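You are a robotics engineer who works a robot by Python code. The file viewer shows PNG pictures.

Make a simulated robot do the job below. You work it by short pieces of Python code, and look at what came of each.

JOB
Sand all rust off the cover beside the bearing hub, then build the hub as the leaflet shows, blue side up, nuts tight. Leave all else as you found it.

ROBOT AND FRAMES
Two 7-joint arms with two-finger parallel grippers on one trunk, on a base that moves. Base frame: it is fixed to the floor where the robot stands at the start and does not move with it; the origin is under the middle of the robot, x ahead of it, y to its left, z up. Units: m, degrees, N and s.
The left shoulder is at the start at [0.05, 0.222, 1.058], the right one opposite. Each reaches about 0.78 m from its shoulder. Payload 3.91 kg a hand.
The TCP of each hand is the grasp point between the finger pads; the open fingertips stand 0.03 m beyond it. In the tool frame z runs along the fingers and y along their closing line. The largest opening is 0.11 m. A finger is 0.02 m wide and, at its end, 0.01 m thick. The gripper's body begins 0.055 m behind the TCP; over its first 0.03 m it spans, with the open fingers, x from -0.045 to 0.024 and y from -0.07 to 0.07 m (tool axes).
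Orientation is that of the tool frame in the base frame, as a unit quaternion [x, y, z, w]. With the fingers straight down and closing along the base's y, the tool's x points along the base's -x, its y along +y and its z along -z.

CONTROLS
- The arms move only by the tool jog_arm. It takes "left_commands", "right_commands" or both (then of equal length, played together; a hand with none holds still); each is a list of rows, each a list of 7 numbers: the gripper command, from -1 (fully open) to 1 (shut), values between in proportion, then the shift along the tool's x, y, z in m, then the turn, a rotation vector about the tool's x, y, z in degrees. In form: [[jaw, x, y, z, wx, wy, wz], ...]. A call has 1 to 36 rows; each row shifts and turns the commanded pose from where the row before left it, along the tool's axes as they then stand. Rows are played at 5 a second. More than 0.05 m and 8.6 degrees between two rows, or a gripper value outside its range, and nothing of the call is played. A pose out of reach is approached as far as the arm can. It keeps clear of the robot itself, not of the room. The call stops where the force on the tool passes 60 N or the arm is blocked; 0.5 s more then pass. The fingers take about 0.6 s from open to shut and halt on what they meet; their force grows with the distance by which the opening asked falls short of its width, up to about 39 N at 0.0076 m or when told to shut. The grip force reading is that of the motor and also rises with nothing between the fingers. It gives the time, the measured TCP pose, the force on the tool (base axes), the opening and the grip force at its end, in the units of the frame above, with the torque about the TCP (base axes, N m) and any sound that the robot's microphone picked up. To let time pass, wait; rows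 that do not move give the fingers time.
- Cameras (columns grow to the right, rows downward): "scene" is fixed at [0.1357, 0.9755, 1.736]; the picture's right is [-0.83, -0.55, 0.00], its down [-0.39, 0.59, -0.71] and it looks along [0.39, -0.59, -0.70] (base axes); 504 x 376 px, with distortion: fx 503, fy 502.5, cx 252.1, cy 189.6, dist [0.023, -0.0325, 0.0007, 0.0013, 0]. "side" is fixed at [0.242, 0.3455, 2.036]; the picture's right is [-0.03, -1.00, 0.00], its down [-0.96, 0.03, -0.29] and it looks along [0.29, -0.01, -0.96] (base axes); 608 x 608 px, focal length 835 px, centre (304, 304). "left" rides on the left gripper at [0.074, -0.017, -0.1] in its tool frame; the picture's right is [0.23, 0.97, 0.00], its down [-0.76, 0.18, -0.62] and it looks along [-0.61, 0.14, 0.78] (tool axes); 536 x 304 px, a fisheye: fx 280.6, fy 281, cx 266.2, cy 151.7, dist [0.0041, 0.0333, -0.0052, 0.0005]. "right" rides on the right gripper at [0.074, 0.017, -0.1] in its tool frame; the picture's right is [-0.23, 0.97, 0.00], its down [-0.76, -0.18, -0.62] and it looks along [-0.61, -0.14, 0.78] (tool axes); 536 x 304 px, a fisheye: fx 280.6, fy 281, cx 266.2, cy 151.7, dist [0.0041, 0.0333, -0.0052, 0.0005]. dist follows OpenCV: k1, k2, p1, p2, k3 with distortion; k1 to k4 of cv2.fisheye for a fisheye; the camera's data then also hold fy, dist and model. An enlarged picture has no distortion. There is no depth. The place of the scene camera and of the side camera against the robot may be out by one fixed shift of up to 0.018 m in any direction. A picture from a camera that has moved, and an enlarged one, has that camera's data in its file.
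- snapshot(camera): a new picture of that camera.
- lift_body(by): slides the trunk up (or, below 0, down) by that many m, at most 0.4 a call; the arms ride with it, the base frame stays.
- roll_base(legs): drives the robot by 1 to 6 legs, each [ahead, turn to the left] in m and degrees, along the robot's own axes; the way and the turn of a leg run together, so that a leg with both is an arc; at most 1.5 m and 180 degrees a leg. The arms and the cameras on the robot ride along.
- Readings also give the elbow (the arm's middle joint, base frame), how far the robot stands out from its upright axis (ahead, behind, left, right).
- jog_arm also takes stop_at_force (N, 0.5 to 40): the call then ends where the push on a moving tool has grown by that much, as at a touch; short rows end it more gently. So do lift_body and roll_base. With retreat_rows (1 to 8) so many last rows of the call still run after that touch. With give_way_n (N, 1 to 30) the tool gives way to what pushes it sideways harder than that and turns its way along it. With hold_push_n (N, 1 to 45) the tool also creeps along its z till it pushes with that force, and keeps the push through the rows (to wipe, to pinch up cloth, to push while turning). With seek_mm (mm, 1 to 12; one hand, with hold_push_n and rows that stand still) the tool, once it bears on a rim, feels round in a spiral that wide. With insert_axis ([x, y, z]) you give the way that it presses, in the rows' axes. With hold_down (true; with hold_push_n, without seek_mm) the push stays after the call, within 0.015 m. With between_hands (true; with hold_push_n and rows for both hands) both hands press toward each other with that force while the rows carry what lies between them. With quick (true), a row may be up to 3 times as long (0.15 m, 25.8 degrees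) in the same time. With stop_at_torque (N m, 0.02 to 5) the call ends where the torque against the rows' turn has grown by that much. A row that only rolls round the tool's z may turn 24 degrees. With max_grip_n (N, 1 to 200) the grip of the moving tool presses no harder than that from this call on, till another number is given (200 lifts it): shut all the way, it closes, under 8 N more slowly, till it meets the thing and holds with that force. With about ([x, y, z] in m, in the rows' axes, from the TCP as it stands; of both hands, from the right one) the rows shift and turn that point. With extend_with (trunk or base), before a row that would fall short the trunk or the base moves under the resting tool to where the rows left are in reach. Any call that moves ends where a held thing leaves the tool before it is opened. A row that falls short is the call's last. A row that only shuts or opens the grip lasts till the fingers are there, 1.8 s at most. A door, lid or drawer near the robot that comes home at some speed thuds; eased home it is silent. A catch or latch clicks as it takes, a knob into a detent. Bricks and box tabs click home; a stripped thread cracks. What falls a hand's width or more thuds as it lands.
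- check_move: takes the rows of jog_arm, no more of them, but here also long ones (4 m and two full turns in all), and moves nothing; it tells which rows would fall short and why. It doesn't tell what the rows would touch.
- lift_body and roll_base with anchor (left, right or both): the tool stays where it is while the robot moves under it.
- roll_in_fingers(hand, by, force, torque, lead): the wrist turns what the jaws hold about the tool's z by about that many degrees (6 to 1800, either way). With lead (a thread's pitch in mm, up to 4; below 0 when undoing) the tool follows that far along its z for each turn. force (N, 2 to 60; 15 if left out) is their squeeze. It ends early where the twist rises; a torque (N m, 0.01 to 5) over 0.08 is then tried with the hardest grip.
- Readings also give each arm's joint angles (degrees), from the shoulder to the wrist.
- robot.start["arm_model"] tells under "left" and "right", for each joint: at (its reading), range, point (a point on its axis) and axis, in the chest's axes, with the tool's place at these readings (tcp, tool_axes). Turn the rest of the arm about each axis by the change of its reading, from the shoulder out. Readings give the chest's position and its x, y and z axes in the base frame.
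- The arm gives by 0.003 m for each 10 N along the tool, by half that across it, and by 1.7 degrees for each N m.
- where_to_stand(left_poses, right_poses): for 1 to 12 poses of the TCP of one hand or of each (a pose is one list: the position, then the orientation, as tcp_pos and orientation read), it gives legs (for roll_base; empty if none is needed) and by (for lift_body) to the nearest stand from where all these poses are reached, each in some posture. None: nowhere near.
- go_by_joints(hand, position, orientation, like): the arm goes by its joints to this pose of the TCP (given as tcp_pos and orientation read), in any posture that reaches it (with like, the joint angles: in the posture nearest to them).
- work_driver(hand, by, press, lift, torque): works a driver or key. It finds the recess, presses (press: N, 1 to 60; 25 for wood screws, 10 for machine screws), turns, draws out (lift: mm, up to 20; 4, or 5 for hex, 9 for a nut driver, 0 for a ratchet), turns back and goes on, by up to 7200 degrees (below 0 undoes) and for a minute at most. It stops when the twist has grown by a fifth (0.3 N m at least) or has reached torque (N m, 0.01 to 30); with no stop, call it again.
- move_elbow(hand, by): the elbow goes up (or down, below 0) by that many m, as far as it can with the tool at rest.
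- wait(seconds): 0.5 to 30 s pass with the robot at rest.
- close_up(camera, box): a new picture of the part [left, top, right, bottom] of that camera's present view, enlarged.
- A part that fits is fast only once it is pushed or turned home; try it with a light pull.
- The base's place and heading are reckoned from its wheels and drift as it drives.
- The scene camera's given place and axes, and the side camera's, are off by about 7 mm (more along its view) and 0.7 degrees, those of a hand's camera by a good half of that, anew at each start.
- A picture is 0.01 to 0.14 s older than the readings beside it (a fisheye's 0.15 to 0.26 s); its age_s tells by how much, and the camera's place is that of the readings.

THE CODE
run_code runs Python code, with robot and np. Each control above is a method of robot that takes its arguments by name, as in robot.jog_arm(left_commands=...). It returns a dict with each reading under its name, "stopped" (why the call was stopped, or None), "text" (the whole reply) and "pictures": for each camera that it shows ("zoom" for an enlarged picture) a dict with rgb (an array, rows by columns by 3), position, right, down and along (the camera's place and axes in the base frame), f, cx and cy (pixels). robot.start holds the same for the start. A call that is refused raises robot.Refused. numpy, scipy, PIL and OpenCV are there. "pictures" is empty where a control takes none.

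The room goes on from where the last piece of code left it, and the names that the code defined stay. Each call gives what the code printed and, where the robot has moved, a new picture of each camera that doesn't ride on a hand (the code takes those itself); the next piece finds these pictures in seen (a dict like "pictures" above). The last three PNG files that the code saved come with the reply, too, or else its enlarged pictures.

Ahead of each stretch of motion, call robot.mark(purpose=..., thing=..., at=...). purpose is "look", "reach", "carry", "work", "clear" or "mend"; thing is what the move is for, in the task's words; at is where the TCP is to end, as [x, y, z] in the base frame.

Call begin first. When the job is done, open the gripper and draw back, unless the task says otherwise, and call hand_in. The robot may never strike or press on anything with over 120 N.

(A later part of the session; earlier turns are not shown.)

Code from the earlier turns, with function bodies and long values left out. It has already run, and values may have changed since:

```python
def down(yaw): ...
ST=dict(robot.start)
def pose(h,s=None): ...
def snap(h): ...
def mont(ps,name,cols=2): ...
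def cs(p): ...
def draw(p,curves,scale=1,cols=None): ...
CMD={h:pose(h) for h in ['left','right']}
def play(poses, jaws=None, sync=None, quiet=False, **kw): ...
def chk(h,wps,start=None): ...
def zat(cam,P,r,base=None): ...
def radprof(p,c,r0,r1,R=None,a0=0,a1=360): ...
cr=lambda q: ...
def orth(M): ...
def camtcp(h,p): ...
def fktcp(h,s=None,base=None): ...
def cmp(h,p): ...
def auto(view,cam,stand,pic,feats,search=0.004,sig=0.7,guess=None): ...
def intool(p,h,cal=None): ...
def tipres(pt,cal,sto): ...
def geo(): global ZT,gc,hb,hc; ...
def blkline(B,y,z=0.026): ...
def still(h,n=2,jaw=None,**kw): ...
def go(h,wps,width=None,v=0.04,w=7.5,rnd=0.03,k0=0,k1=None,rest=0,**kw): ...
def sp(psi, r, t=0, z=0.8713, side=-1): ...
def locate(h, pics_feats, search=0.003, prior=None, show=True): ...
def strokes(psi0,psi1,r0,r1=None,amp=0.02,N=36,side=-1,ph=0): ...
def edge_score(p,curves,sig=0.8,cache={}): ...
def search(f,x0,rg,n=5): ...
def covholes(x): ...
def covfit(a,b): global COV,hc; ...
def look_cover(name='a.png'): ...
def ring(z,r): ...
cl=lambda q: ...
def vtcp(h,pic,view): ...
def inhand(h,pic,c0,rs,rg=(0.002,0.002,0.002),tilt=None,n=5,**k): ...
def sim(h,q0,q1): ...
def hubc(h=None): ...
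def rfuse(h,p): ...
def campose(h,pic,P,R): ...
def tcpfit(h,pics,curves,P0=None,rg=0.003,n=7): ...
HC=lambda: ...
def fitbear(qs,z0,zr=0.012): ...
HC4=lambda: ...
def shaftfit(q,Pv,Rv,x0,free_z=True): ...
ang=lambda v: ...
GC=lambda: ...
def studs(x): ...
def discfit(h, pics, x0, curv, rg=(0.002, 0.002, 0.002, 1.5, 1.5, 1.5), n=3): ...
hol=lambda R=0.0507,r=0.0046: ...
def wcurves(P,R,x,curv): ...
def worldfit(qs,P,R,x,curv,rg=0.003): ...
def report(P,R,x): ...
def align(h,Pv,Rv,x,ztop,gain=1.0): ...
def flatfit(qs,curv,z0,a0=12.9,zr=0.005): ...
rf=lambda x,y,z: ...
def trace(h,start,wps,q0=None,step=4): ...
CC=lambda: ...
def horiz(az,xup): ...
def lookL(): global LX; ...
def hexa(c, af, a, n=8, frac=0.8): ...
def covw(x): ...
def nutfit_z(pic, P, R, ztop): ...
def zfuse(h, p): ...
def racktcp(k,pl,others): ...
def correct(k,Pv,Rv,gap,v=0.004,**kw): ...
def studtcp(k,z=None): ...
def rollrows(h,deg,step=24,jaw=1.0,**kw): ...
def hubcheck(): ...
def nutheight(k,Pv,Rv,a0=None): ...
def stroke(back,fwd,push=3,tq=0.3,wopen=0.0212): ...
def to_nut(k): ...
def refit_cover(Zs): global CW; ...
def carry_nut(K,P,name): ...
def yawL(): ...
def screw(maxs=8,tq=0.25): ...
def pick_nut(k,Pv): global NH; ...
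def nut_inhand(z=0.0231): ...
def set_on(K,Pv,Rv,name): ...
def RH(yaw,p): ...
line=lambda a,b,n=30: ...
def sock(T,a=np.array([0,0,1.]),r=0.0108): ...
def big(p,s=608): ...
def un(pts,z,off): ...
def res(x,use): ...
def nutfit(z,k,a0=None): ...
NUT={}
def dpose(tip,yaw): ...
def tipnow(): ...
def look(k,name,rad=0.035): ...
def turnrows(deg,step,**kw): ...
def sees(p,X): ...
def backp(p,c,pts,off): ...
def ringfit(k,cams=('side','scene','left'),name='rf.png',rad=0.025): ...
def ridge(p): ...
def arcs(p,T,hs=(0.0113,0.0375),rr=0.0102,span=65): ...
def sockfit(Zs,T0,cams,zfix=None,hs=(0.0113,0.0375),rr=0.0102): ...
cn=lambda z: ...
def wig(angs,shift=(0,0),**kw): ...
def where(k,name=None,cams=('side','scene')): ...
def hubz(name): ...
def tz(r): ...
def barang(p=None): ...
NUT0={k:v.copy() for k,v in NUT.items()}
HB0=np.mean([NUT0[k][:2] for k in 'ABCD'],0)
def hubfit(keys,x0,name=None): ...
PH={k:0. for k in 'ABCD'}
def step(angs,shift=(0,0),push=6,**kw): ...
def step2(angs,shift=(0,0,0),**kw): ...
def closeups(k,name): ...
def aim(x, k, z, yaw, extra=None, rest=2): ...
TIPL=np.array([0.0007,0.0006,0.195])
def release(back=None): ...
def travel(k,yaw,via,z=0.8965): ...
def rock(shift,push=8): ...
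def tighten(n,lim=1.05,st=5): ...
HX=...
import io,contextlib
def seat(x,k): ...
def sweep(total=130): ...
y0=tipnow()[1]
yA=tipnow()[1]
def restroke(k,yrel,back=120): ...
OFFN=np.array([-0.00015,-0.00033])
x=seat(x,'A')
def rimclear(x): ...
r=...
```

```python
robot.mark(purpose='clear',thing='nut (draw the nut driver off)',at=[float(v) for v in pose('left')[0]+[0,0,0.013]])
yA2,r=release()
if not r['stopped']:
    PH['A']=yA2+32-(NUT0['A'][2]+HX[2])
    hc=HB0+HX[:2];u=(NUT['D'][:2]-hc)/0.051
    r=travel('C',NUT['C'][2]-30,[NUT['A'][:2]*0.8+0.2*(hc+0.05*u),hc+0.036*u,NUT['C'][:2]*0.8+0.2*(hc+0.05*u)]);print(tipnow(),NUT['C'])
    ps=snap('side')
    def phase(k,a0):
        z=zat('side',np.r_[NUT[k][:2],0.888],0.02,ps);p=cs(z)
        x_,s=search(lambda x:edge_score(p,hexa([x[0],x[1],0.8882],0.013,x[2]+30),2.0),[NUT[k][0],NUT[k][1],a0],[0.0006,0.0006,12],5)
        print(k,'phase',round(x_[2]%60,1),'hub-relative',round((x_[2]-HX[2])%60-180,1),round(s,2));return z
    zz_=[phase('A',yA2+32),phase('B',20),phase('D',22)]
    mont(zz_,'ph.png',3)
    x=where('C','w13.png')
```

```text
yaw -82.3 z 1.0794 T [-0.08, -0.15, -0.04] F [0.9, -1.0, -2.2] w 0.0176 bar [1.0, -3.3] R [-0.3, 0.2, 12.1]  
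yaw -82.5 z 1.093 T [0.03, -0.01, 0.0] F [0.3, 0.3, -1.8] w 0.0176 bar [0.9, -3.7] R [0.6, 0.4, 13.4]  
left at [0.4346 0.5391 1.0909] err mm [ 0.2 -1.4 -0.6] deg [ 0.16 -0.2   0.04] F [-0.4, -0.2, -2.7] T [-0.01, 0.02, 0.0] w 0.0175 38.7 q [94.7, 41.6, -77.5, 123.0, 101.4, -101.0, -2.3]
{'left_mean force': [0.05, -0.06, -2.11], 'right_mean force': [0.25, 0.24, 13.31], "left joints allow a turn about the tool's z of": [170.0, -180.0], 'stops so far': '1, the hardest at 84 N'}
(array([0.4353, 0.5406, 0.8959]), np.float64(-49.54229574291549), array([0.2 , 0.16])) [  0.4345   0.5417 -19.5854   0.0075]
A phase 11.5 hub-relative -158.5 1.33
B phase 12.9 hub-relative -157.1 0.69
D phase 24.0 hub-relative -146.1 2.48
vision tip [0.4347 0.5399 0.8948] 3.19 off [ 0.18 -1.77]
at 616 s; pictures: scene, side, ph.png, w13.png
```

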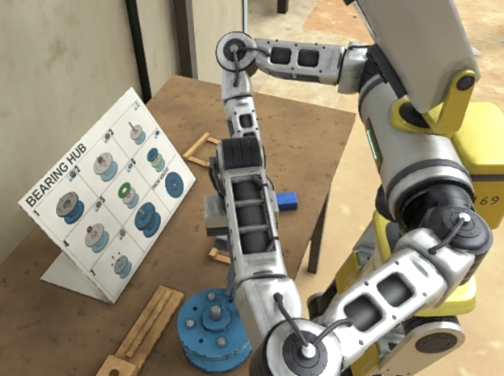

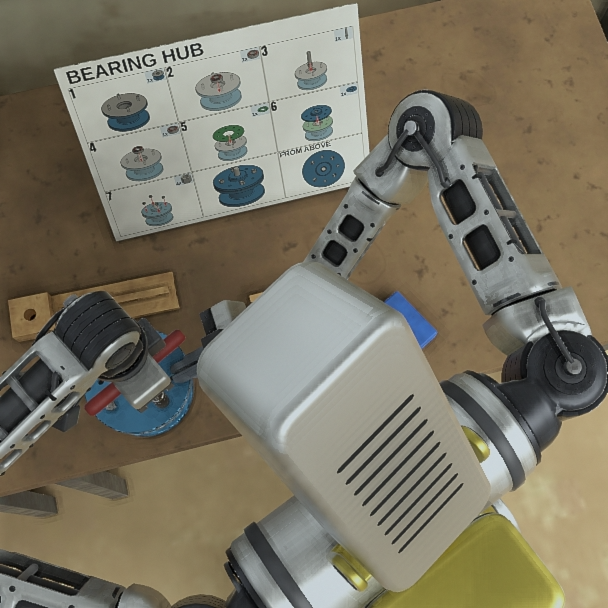

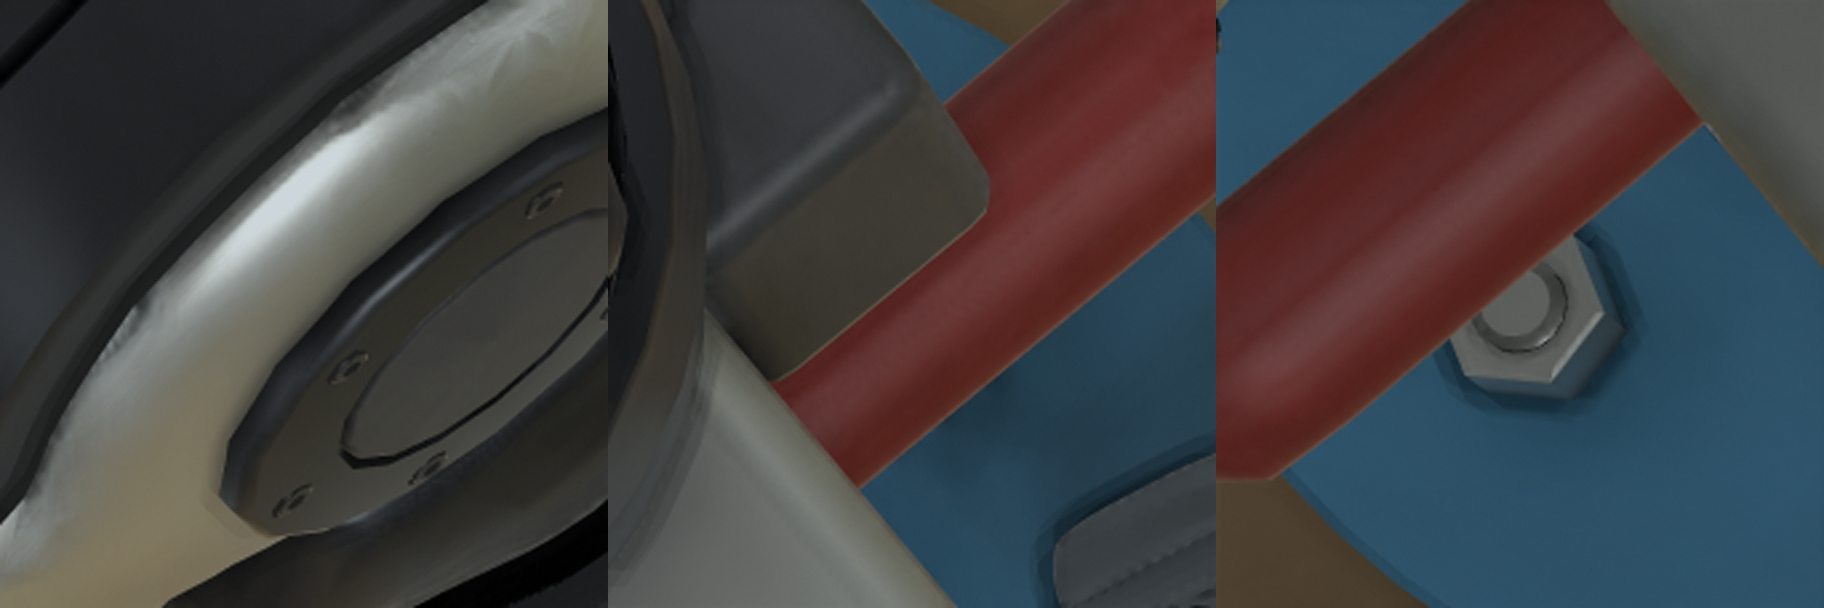

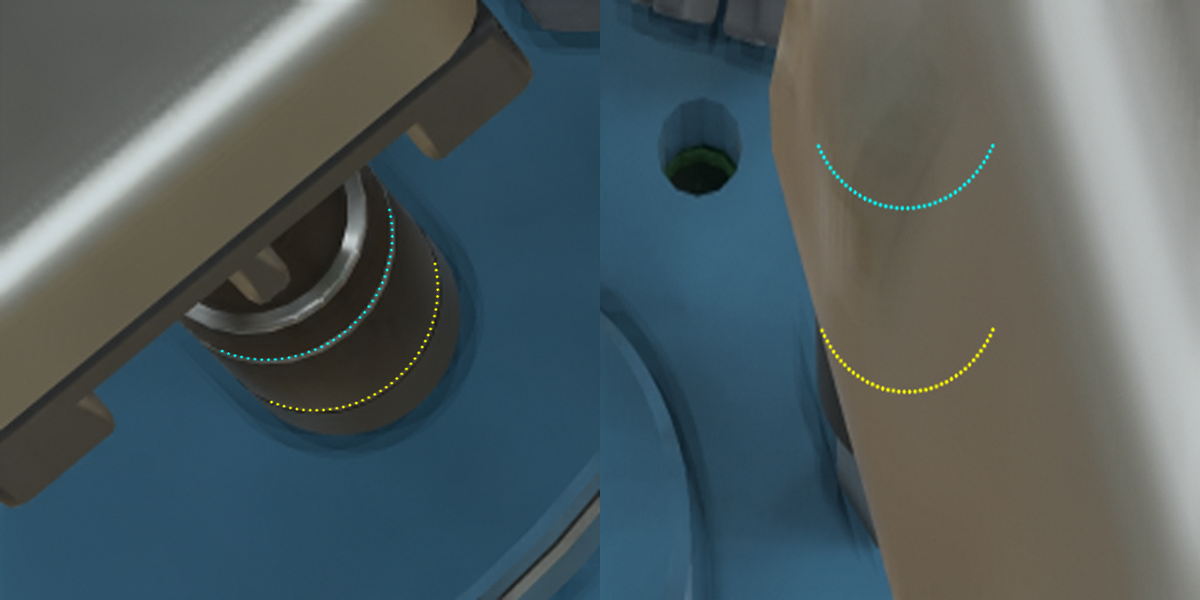

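```python
def where2(k,z=None,name=None):
    Zs=ringfit(k,('side',));T0=tipnow()[0];zf=T0[2]-0.0008 if z is None else z
    x,s=sockfit(Zs,T0,('side',),zf);print('side tip',np.round(x,4),round(s,2),'off',np.round((x[:2]-NUT[k][:2])*1000,2))
    if name:
        zr=zat('right',np.r_[NUT[k][:2],0.89],0.016)
        mont([big(draw(Zs['side'],arcs(Zs['side'],x)),800),big(np.asarray(zr['rgb'])[::-1,::-1],800)],name,2)
    return x
x=where2('C',name='w14.png')
```

```text
side tip [0.4347 0.5399 0.8951] 2.68 off [ 0.12 -1.81]
at 616 s; pictures: w14.png
```

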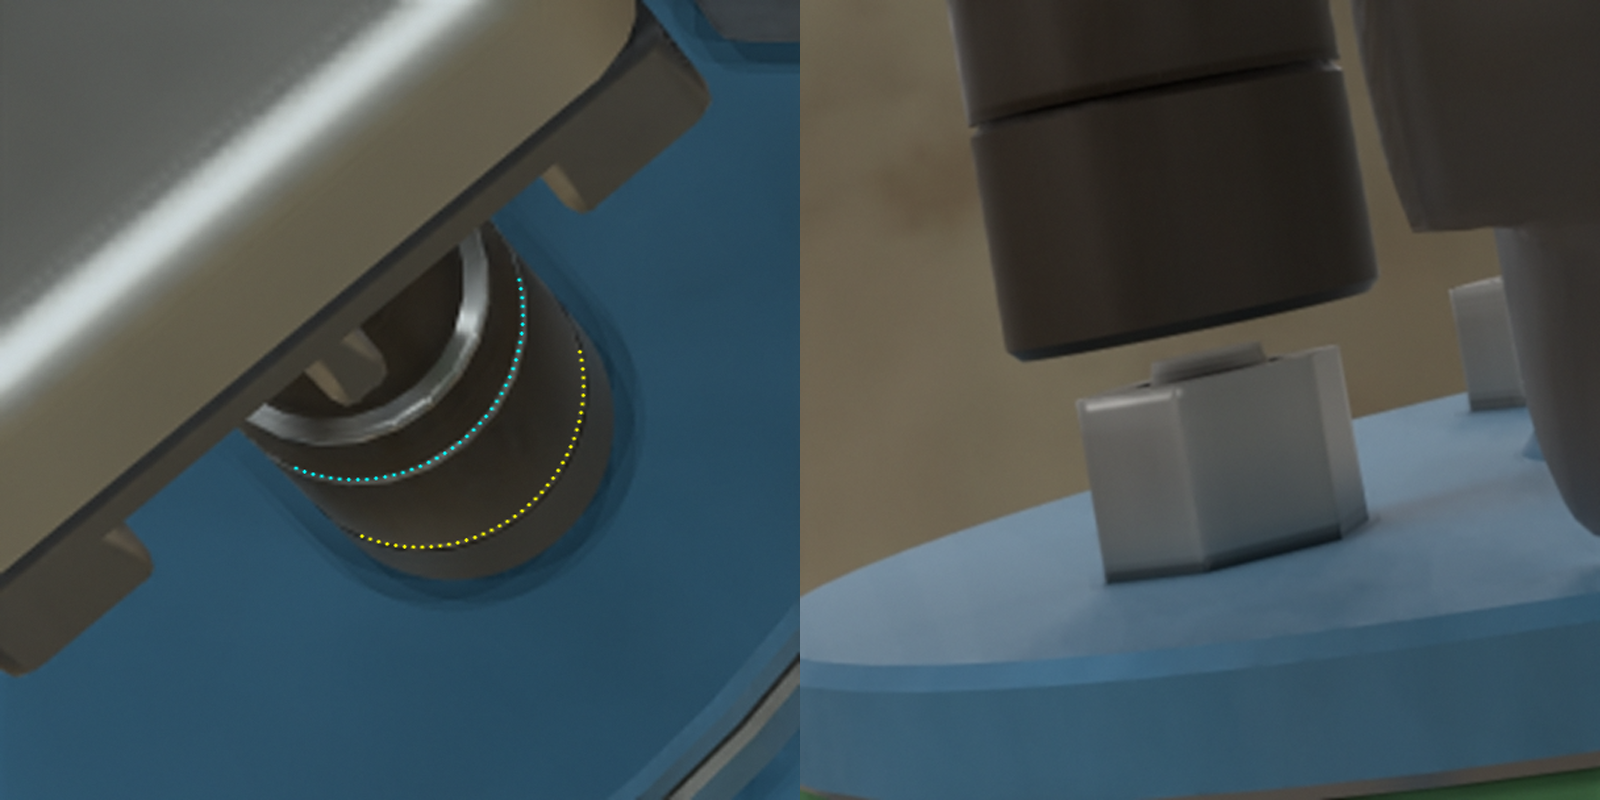

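```python
OFFN=np.array([-0.00035,-0.0003])
robot.mark(purpose='work',thing='nut (seat the nut driver)',at=[0.434,0.541,1.080])
def seat2(x,k,wh):
    d=NUT[k][:2]+OFFN-x[:2];P0,R0=CMD['left']
    with contextlib.redirect_stdout(io.StringIO()): play({'left':[(P0+np.r_[d,0.894-x[2]],R0)]*2},quiet=True)
    x=wh(k,0.894);d=NUT[k][:2]+OFFN-x[:2]
    if np.linalg.norm(d)>0.0003:
        P0,R0=CMD['left']
        with contextlib.redirect_stdout(io.StringIO()): play({'left':[(P0+np.r_[d,-0.0005],R0)]},quiet=True)
    r=rock((0,0),push=5)
    for it in range(3):
        if tipnow()[0][2]<0.889 or it==2: break
        x=wh(k,0.8921);d=NUT[k][:2]+OFFN-x[:2];r=rock(d*1.8,push=5)
    return wh(k,None)
x=seat2(x,'C',where2);x=where2('C',name='w15.png')
```

```text
side tip [0.4345 0.5423 0.894 ] 2.69 off [0.01 0.59]
(array([0.434 , 0.5403, 0.8934]), np.float64(-49.438261543263316), array([0.4 , 0.32])) [0.11, -0.06, -0.02] [0.7, 0.1, 2.0] None
side tip [0.4344 0.5412 0.8921] 2.71 off [-0.15 -0.49]
(array([0.4343, 0.5413, 0.8862]), np.float64(-49.54192132592507), array([0.3 , 0.37])) [0.03, 0.02, 0.0] [-0.6, 0.4, -2.0] None
side tip [0.434  0.5413 0.8854] 2.8 off [-0.51 -0.36]
side tip [0.434  0.5413 0.8854] 2.81 off [-0.51 -0.36]
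at 622 s; pictures: scene, side, w15.png
```

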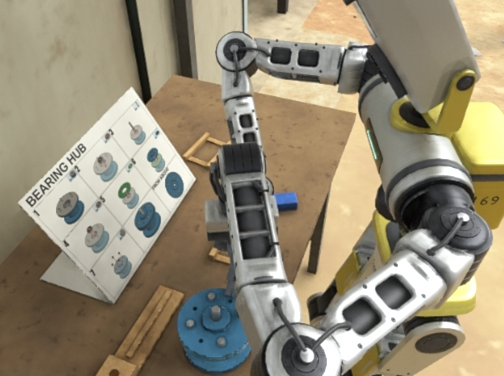

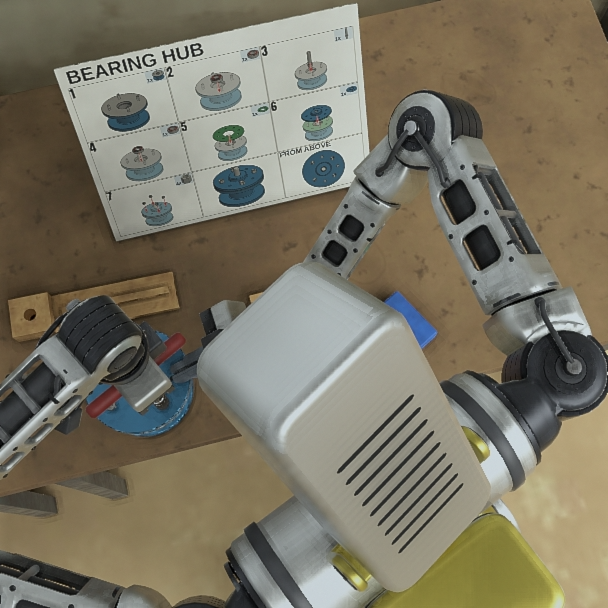

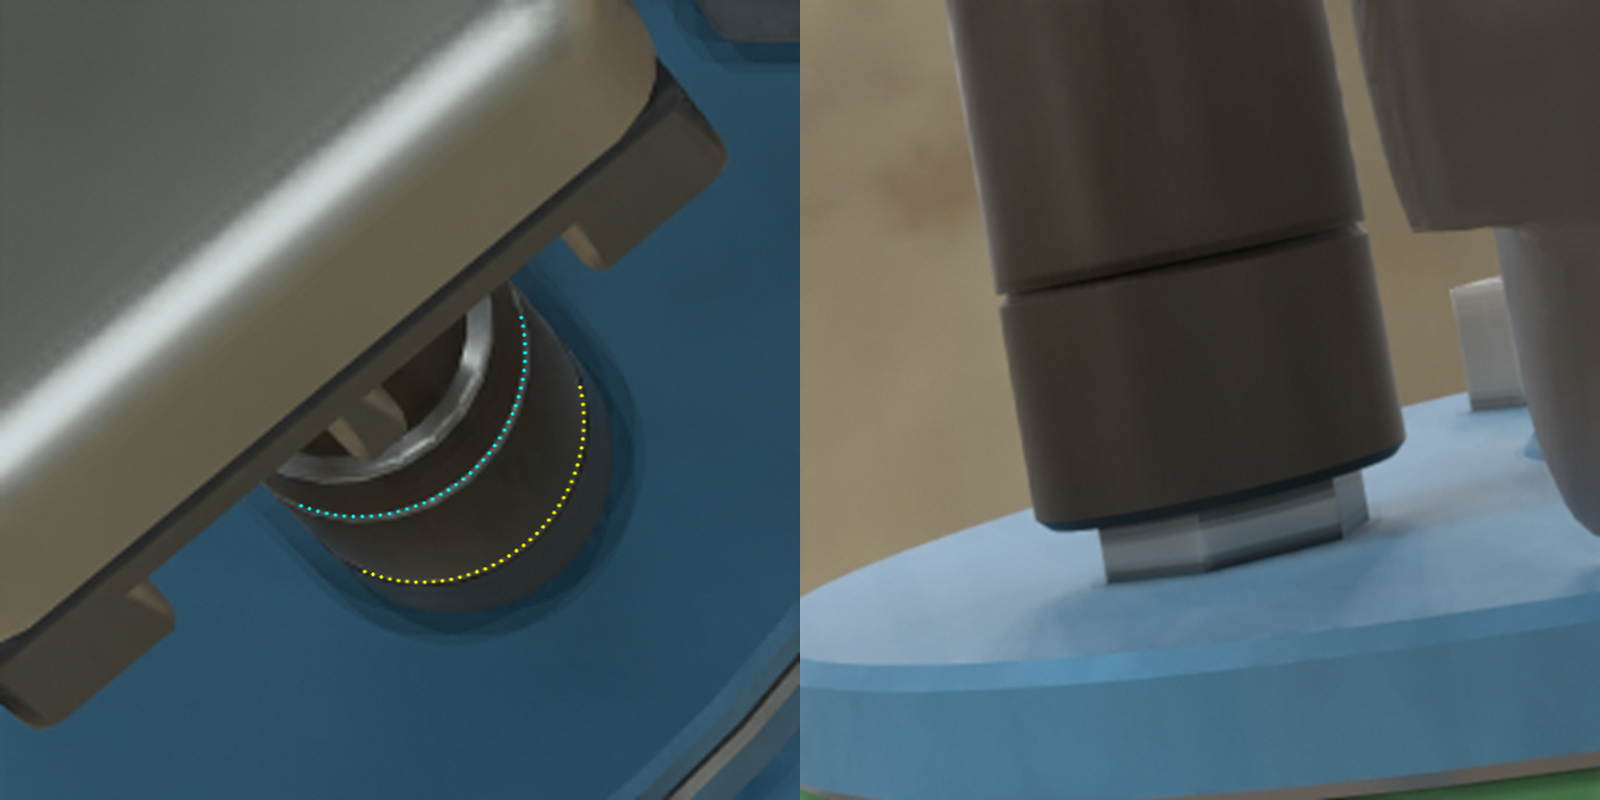

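```python
robot.mark(purpose='work',thing='nut (tighten with the nut driver)',at=[float(v) for v in pose('left')[0]])
a=np.cumsum([3,5]+[7]*17+[5]);r=step2(tuple(a),(0,0,-0.0008))
def finish(n=10,lim=1.28):
    for i in range(n):
        room=(172+ST['left_joint angles'][6])
        if room<2: print('wrist limit');break
        st=min(5,room);F=np.array(ST['left_contact_force'])
        r=step2((st/2,st),(np.clip(F[0]*0.00015,-0.0005,0.0005),np.clip(F[1]*0.00015,-0.0005,0.0005),0))
        print('    bar azimuth',round((tipnow()[1]-barang()[0])%360-360,1))
        if r['stopped'] or tz(r)>lim or r['left_gripper_width']>0.0225: break
    return r
r=finish()
zr=zat('right',np.r_[NUT['C'][:2],0.89],0.016);mont([big(np.asarray(zr['rgb'])[::-1,::-1],800)],'w16.png',1)
```

```text
yaw 178.5 z 1.0791 T [-0.11, 0.14, 0.34] F [-2.8, 0.1, -3.7] w 0.0176 bar [0.3, -2.7] R [0.1, -0.3, 13.1]  
yaw 173.6 z 1.0814 T [-0.04, 0.09, 0.34] F [0.2, 0.1, -4.8] w 0.0176 bar [-0.1, -2.0] R [-1.2, -0.5, 12.3]  
    bar azimuth -186.4
yaw 169.1 z 1.0814 T [-0.07, 0.11, 0.45] F [0.3, 0.6, -1.8] w 0.0176 bar [0.4, -3.5] R [-0.6, 0.3, 12.7]  
    bar azimuth -191.2
yaw 163.4 z 1.081 T [-0.06, -0.04, 0.32] F [0.5, -1.1, -3.6] w 0.0176 bar [0.1, -2.1] R [0.0, -0.5, 13.0]  
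    bar azimuth -197.1
yaw 158.5 z 1.0806 T [-0.03, 0.02, 0.39] F [1.7, -0.4, -4.5] w 0.0176 bar [0.5, -1.8] R [-1.2, 0.2, 11.6]  
    bar azimuth -202.0
yaw 154.1 z 1.0804 T [-0.1, 0.14, 0.84] F [-0.1, -1.1, -4.5] w 0.0177 bar [0.9, -2.7] R [-0.8, -0.1, 12.8]  
    bar azimuth -206.8
yaw 149.9 z 1.0805 T [-0.03, 0.01, 1.15] F [0.5, 0.1, -3.7] w 0.0191 bar [-5.0, -1.1] R [0.5, 0.5, 13.3]  
    bar azimuth -205.4
yaw 144.8 z 1.0811 T [0.0, -0.05, 1.22] F [-0.2, -1.1, -4.0] w 0.0208 bar [-8.1, -2.0] R [0.4, 0.0, 13.1]  
    bar azimuth -207.0
yaw 140.6 z 1.0811 T [-0.03, 0.07, 1.33] F [1.3, -0.5, -2.2] w 0.0228 bar [-13.7, -2.2] R [0.1, 1.3, 13.0]  
    bar azimuth -205.4
at 632 s; pictures: scene, side, w16.png
```

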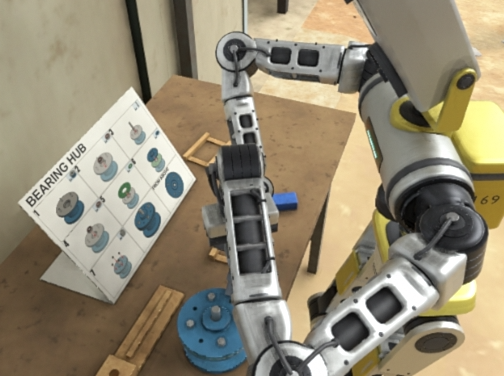

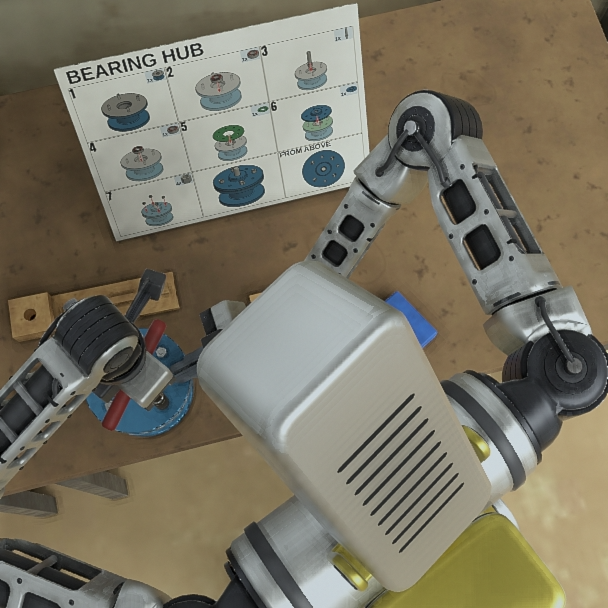

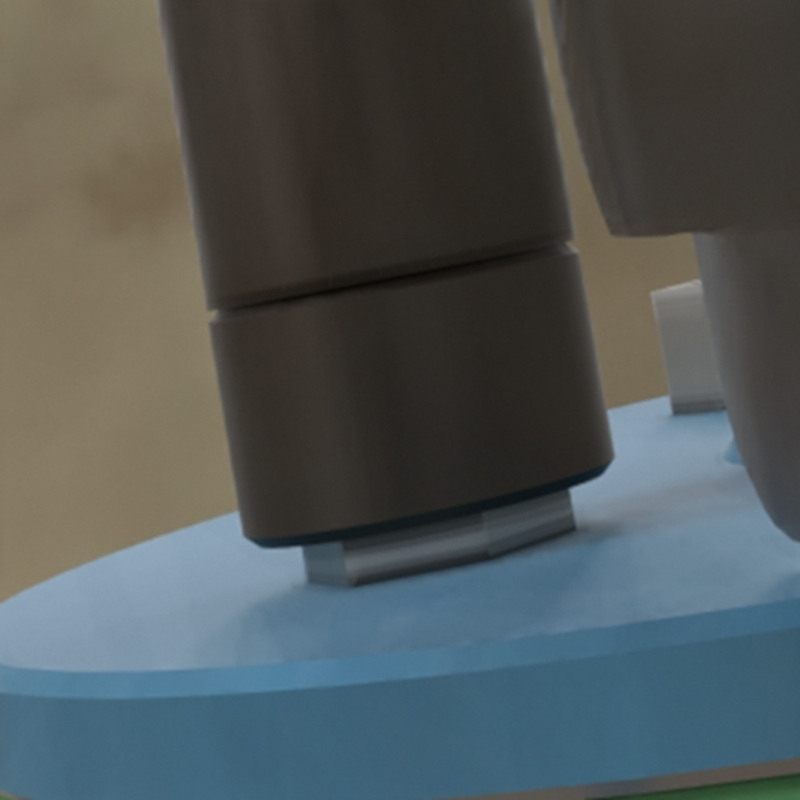

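```python
robot.mark(purpose='clear',thing='nut (draw the nut driver off)',at=[float(v) for v in pose('left')[0]+[0,0,0.013]])
yC,r=release()
if not r['stopped']:
    PH['C']=yC-360+32-(NUT0['C'][2]+HX[2])
    r=travel('D',-67.0,[NUT['C'][:2]*0.75+0.25*NUT['D'][:2],NUT['C'][:2]*0.25+0.75*NUT['D'][:2]]);print(tipnow())
    ps=snap('side');zz_=[phase('C',yC-360+32),phase('B',20),phase('A',10)];mont(zz_,'ph2.png',3)
    x=where('D','w17.png')
```

```text
yaw 159.0 z 1.0814 T [-0.09, 0.12, 0.01] F [-1.0, -0.6, -3.2] w 0.0177 bar [1.5, -3.2] R [1.0, 0.7, 12.0]  
yaw 159.4 z 1.0944 T [0.03, -0.02, 0.0] F [-0.8, -0.8, -2.2] w 0.0177 bar [1.7, -2.6] R [-0.7, 0.0, 12.9]  
left at [0.4288 0.6109 1.0897] err mm [-1.5 -1.3 -1.8] deg [-0.22 -0.13  0.  ] F [-1.1, 0.6, -2.5] T [0.04, -0.02, 0.01] w 0.0176 39.3 q [93.6, 51.7, -79.7, 117.7, 98.4, -100.3, -35.7]
{'left_mean force': [-0.23, 0.23, -2.35], 'right_mean force': [-0.21, -0.05, 13.3], "left joints allow a turn about the tool's z of": [130.0, -210.0], 'stops so far': '1, the hardest at 84 N'}
(array([0.4295, 0.611 , 0.8947]), np.float64(-66.99886880750584), array([ 0.13, -0.22]))
C phase 13.4 hub-relative -156.6 3.82
B phase 24.5 hub-relative -145.6 4.23
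A phase 13.1 hub-relative -156.9 1.86
vision tip [0.4295 0.611  0.8947] 6.84 off [-1.37 -2.32]
at 640 s; pictures: scene, side, ph2.png, w17.png
```

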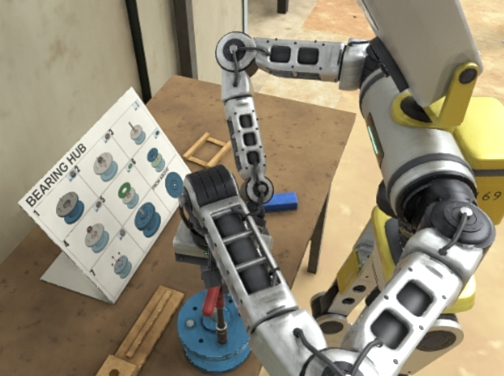

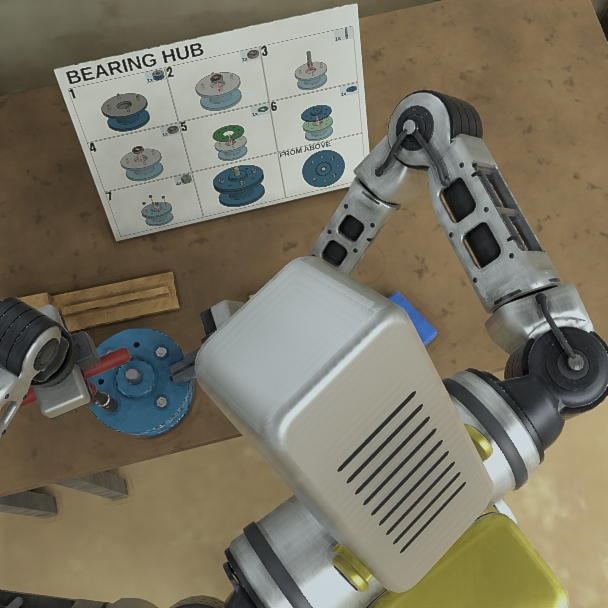

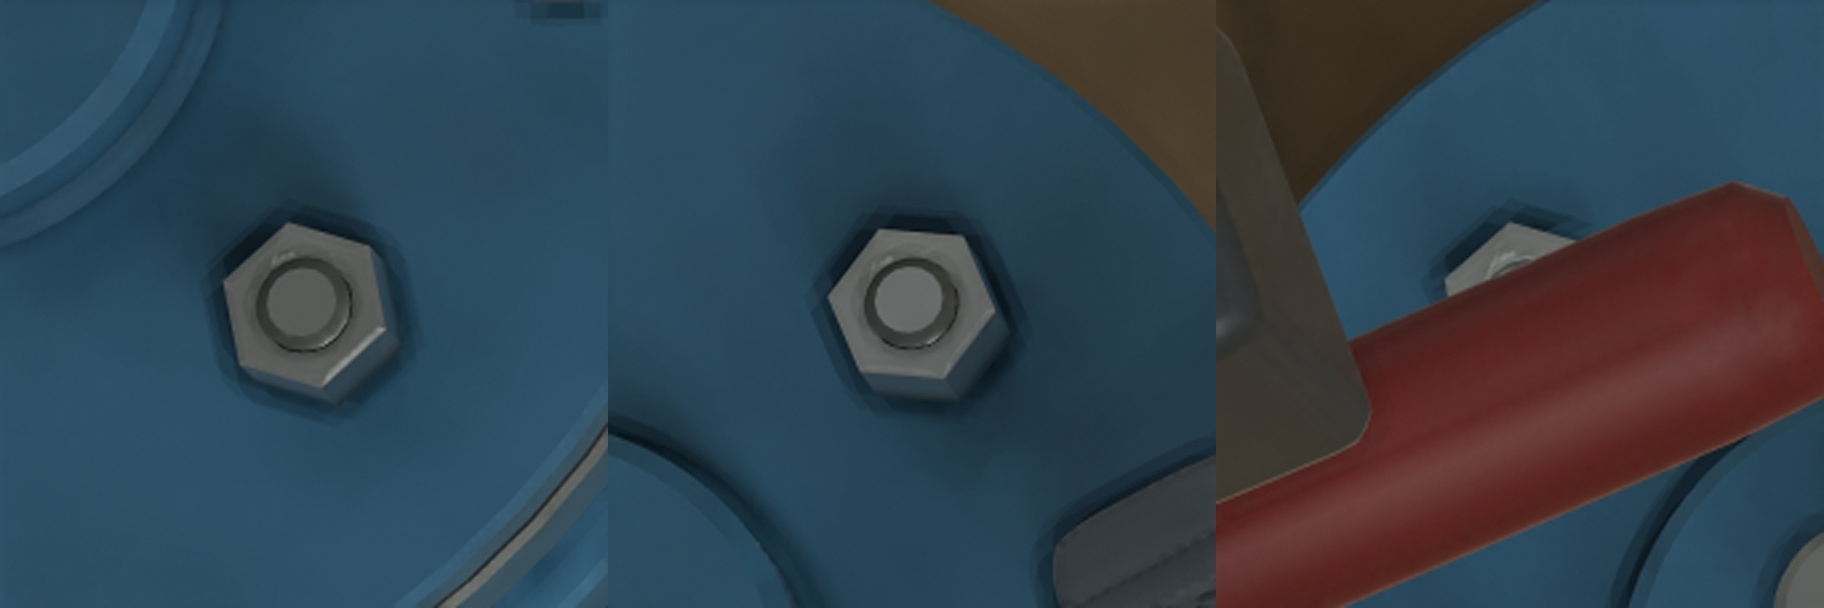

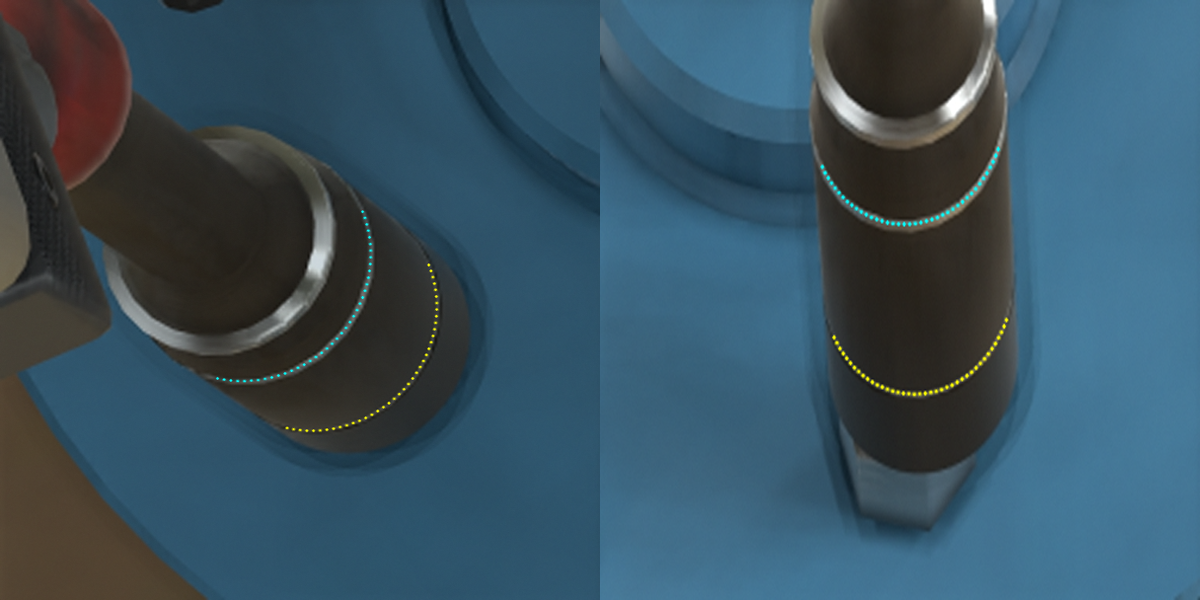

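```python
OFFN=np.array([-0.00055,-0.00018])
robot.mark(purpose='work',thing='nut (second pass with the nut driver)',at=[0.430,0.612,1.080])
x=seat(x,'D')
if x[2]<0.887:
    rimclear(x);r=finish(10)
mont([np.zeros((8,8,3))],'none.png',1)
```

```text
vision tip [0.4305 0.6133 0.8935] 6.81 off [-0.43 -0.1 ]
(array([0.4304, 0.6138, 0.8839]), np.float64(-67.15737999909418), array([-0.03, -0.25])) [0.07, -0.05, 0.0] [0.7, -0.4, 2.8] None
vision tip [0.431  0.6132 0.8822] 6.91 off [ 0.1  -0.14]
yaw -67.0 z 1.081 T [-0.01, -0.04, 0.01] F [0.0, -0.8, -2.8] w 0.0176 bar [1.4, -4.4] R [-0.6, -0.1, 13.1]  
yaw -71.6 z 1.08 T [0.05, -0.07, 0.03] F [0.4, -0.7, -2.5] w 0.0176 bar [1.5, -4.3] R [0.3, 0.7, 13.1]  
    bar azimuth -73.2
yaw -75.2 z 1.0801 T [0.08, -0.04, 0.83] F [0.9, 0.0, -5.1] w 0.0178 bar [0.1, -4.5] R [1.0, -0.5, 14.2]  
    bar azimuth -75.4
yaw -80.0 z 1.0801 T [-0.04, -0.02, 1.05] F [-1.5, -1.6, -4.3] w 0.0192 bar [-6.5, -2.9] R [0.8, 0.3, 14.2]  
    bar azimuth -73.6
yaw -84.6 z 1.0797 T [0.08, 0.09, 1.22] F [0.5, -1.2, -4.4] w 0.0211 bar [-10.5, -1.9] R [0.0, -0.1, 12.7]  
    bar azimuth -74.1
yaw -89.4 z 1.0814 T [-0.01, -0.01, 1.34] F [0.5, 0.7, -4.2] w 0.0228 bar [-13.4, -1.4] R [-0.2, -0.1, 12.2]  
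    bar azimuth -75.8
at 647 s; pictures: scene, side, none.png
```

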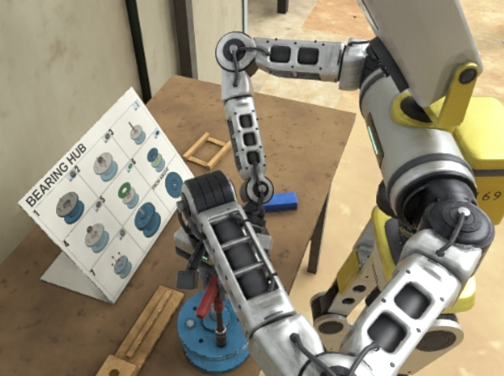

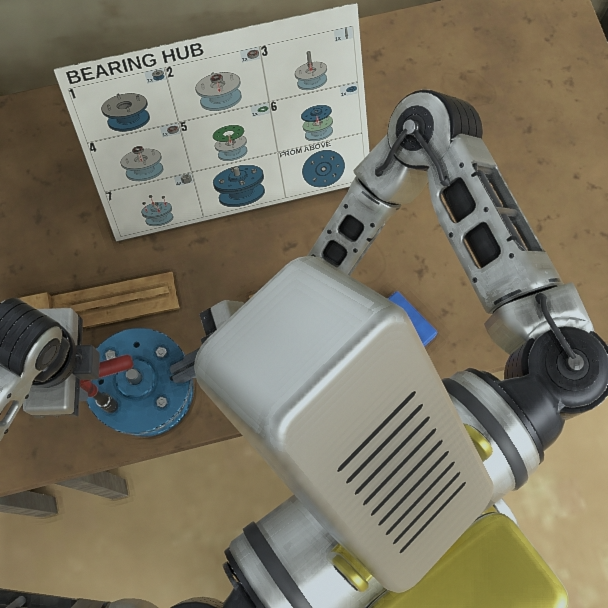

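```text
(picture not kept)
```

```python
robot.mark(purpose='clear',thing='nut (draw the nut driver off)',at=[float(v) for v in pose('left')[0]+[0,0,0.013]])
yD2,r=release()
if not r['stopped']:
    OFFN=np.array([-0.0003,-0.0003])
    u=(NUT['A'][:2]-hc)/0.051
    r=travel('B',-66.5,[NUT['D'][:2]*0.8+0.2*(hc+0.05*u),hc+0.036*u,NUT['B'][:2]*0.8+0.2*(hc+0.05*u)]);print(tipnow())
    x=where('B','w18.png');x2=where2('B',name='w19.png')
```

```text
yaw -72.6 z 1.0805 T [-0.03, -0.15, 0.03] F [2.2, 0.4, -3.0] w 0.0173 bar [1.3, -3.5] R [0.4, 0.3, 13.9]  
yaw -72.2 z 1.0937 T [0.02, -0.01, 0.0] F [-1.0, 0.0, -2.5] w 0.0173 bar [1.4, -3.3] R [-0.4, -0.2, 12.8]  
left at [0.5043 0.5466 1.0906] err mm [-1.2  2.5 -0.9] deg [-0.13 -0.19  0.17] F [0.5, 0.3, -2.0] T [-0.01, 0.01, 0.02] w 0.0173 39.2 q [94.0, 32.2, -80.8, 107.3, 96.6, -99.5, -26.1]
{'left_mean force': [-0.22, -0.07, -2.48], 'right_mean force': [0.14, -0.02, 12.76], "left joints allow a turn about the tool's z of": [140.0, -200.0], 'stops so far': '1, the hardest at 84 N'}
(array([0.5052, 0.5471, 0.8956]), np.float64(-66.3314085737178), array([ 0.19, -0.13]))
vision tip [0.5051 0.5458 0.8948] 5.52 off [-1.03  0.55]
side tip [0.5051 0.5458 0.8948] 2.87 off [-1.02  0.54]
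at 652 s; pictures: scene, side, w18.png, w19.png
```

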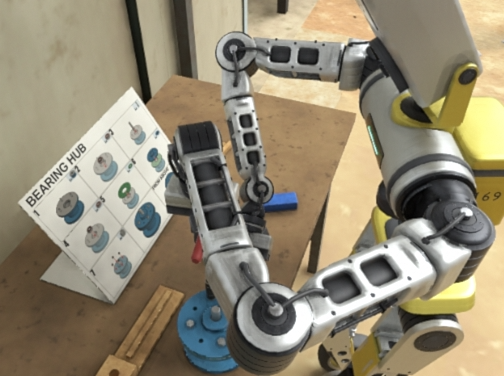

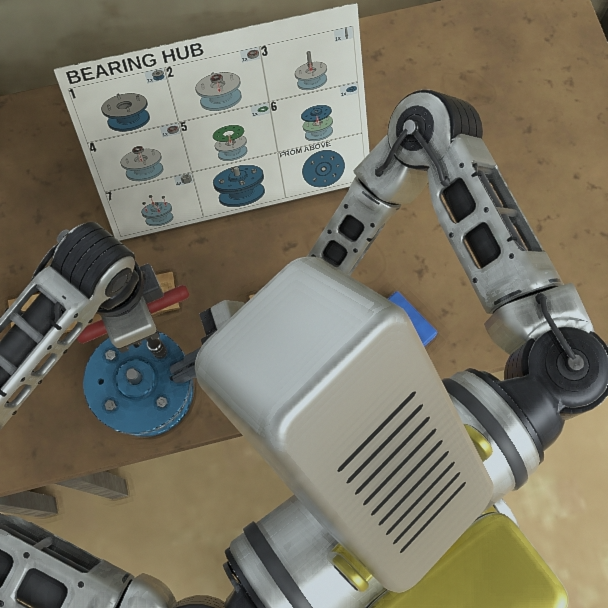

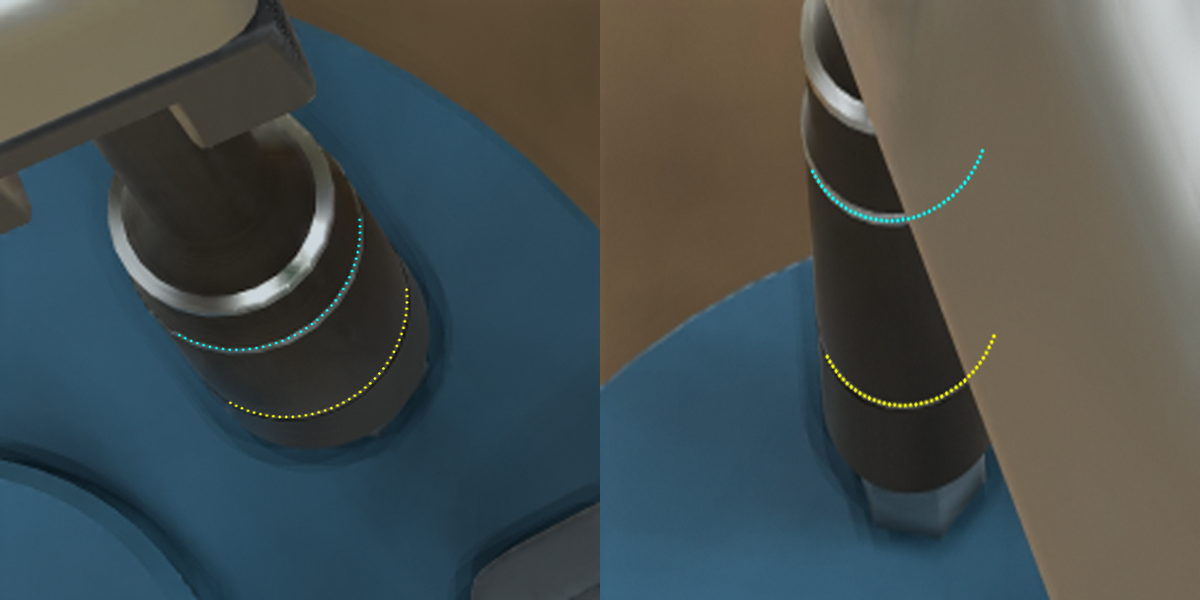

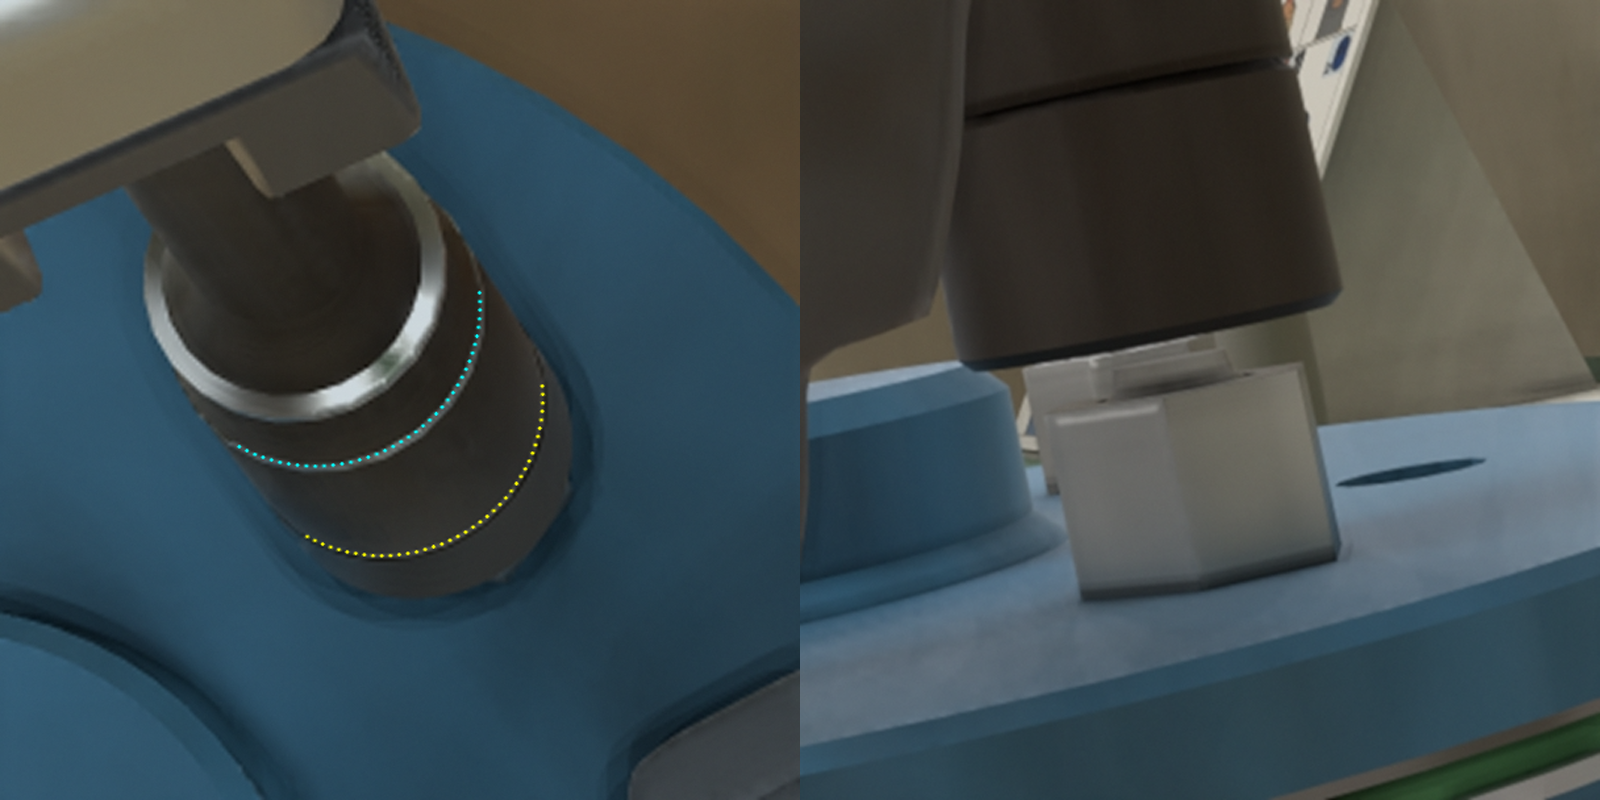

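```python
robot.mark(purpose='work',thing='nut (second pass with the nut driver)',at=[0.505,0.545,1.080])
x=seat(x,'B')
if x[2]<0.887:
    rimclear(x);r=finish(10)
zr=zat('right',np.r_[NUT['B'][:2],0.89],0.016);mont([big(np.asarray(zr['rgb'])[::-1,::-1],600)],'w20.png',1)
```

```text
vision tip [0.5053 0.5448 0.8941] 5.29 off [-0.85 -0.43]
(array([0.5083, 0.5462, 0.8944]), np.float64(-66.42689742373376), array([-0.07,  0.32])) [-0.03, -0.08, -0.04] [1.0, 0.1, 1.6] None
vision tip [0.5067 0.5447 0.8919] 5.46 off [ 0.59 -0.54]
(array([0.5059, 0.545 , 0.8836]), np.float64(-66.33219656902077), array([ 0.51, -0.06])) [-0.1, 0.0, -0.03] [-0.3, -0.4, 3.4] None
vision tip [0.5057 0.5448 0.882 ] 5.41 off [-0.41 -0.43]
yaw -66.5 z 1.0798 T [0.09, -0.07, -0.02] F [0.7, -0.3, -2.3] w 0.0172 bar [0.5, -3.9] R [0.5, 0.9, 13.0]  
yaw -71.4 z 1.08 T [-0.14, -0.16, 0.01] F [1.6, -1.3, -3.4] w 0.0172 bar [1.0, -3.9] R [-0.8, -1.2, 13.5]  
    bar azimuth -72.2
yaw -74.6 z 1.0811 T [-0.07, -0.15, 0.83] F [1.8, 1.0, -2.6] w 0.0179 bar [1.0, -3.3] R [-0.1, -0.7, 13.7]  
    bar azimuth -75.5
yaw -79.3 z 1.08 T [-0.01, 0.0, 1.08] F [1.7, 1.3, -1.0] w 0.0191 bar [-6.1, -1.5] R [-0.3, -0.2, 13.5]  
    bar azimuth -73.0
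yaw -84.2 z 1.0801 T [0.01, 0.01, 1.22] F [0.6, -0.1, -0.3] w 0.0212 bar [-9.4, -2.4] R [0.1, -0.9, 12.7]  
    bar azimuth -74.8
yaw -88.7 z 1.0801 T [-0.03, -0.06, 1.35] F [0.6, 1.0, -0.3] w 0.0229 bar [-13.2, -2.7] R [1.1, 0.3, 13.4]  
    bar azimuth -75.5
at 662 s; pictures: scene, side, w20.png
```

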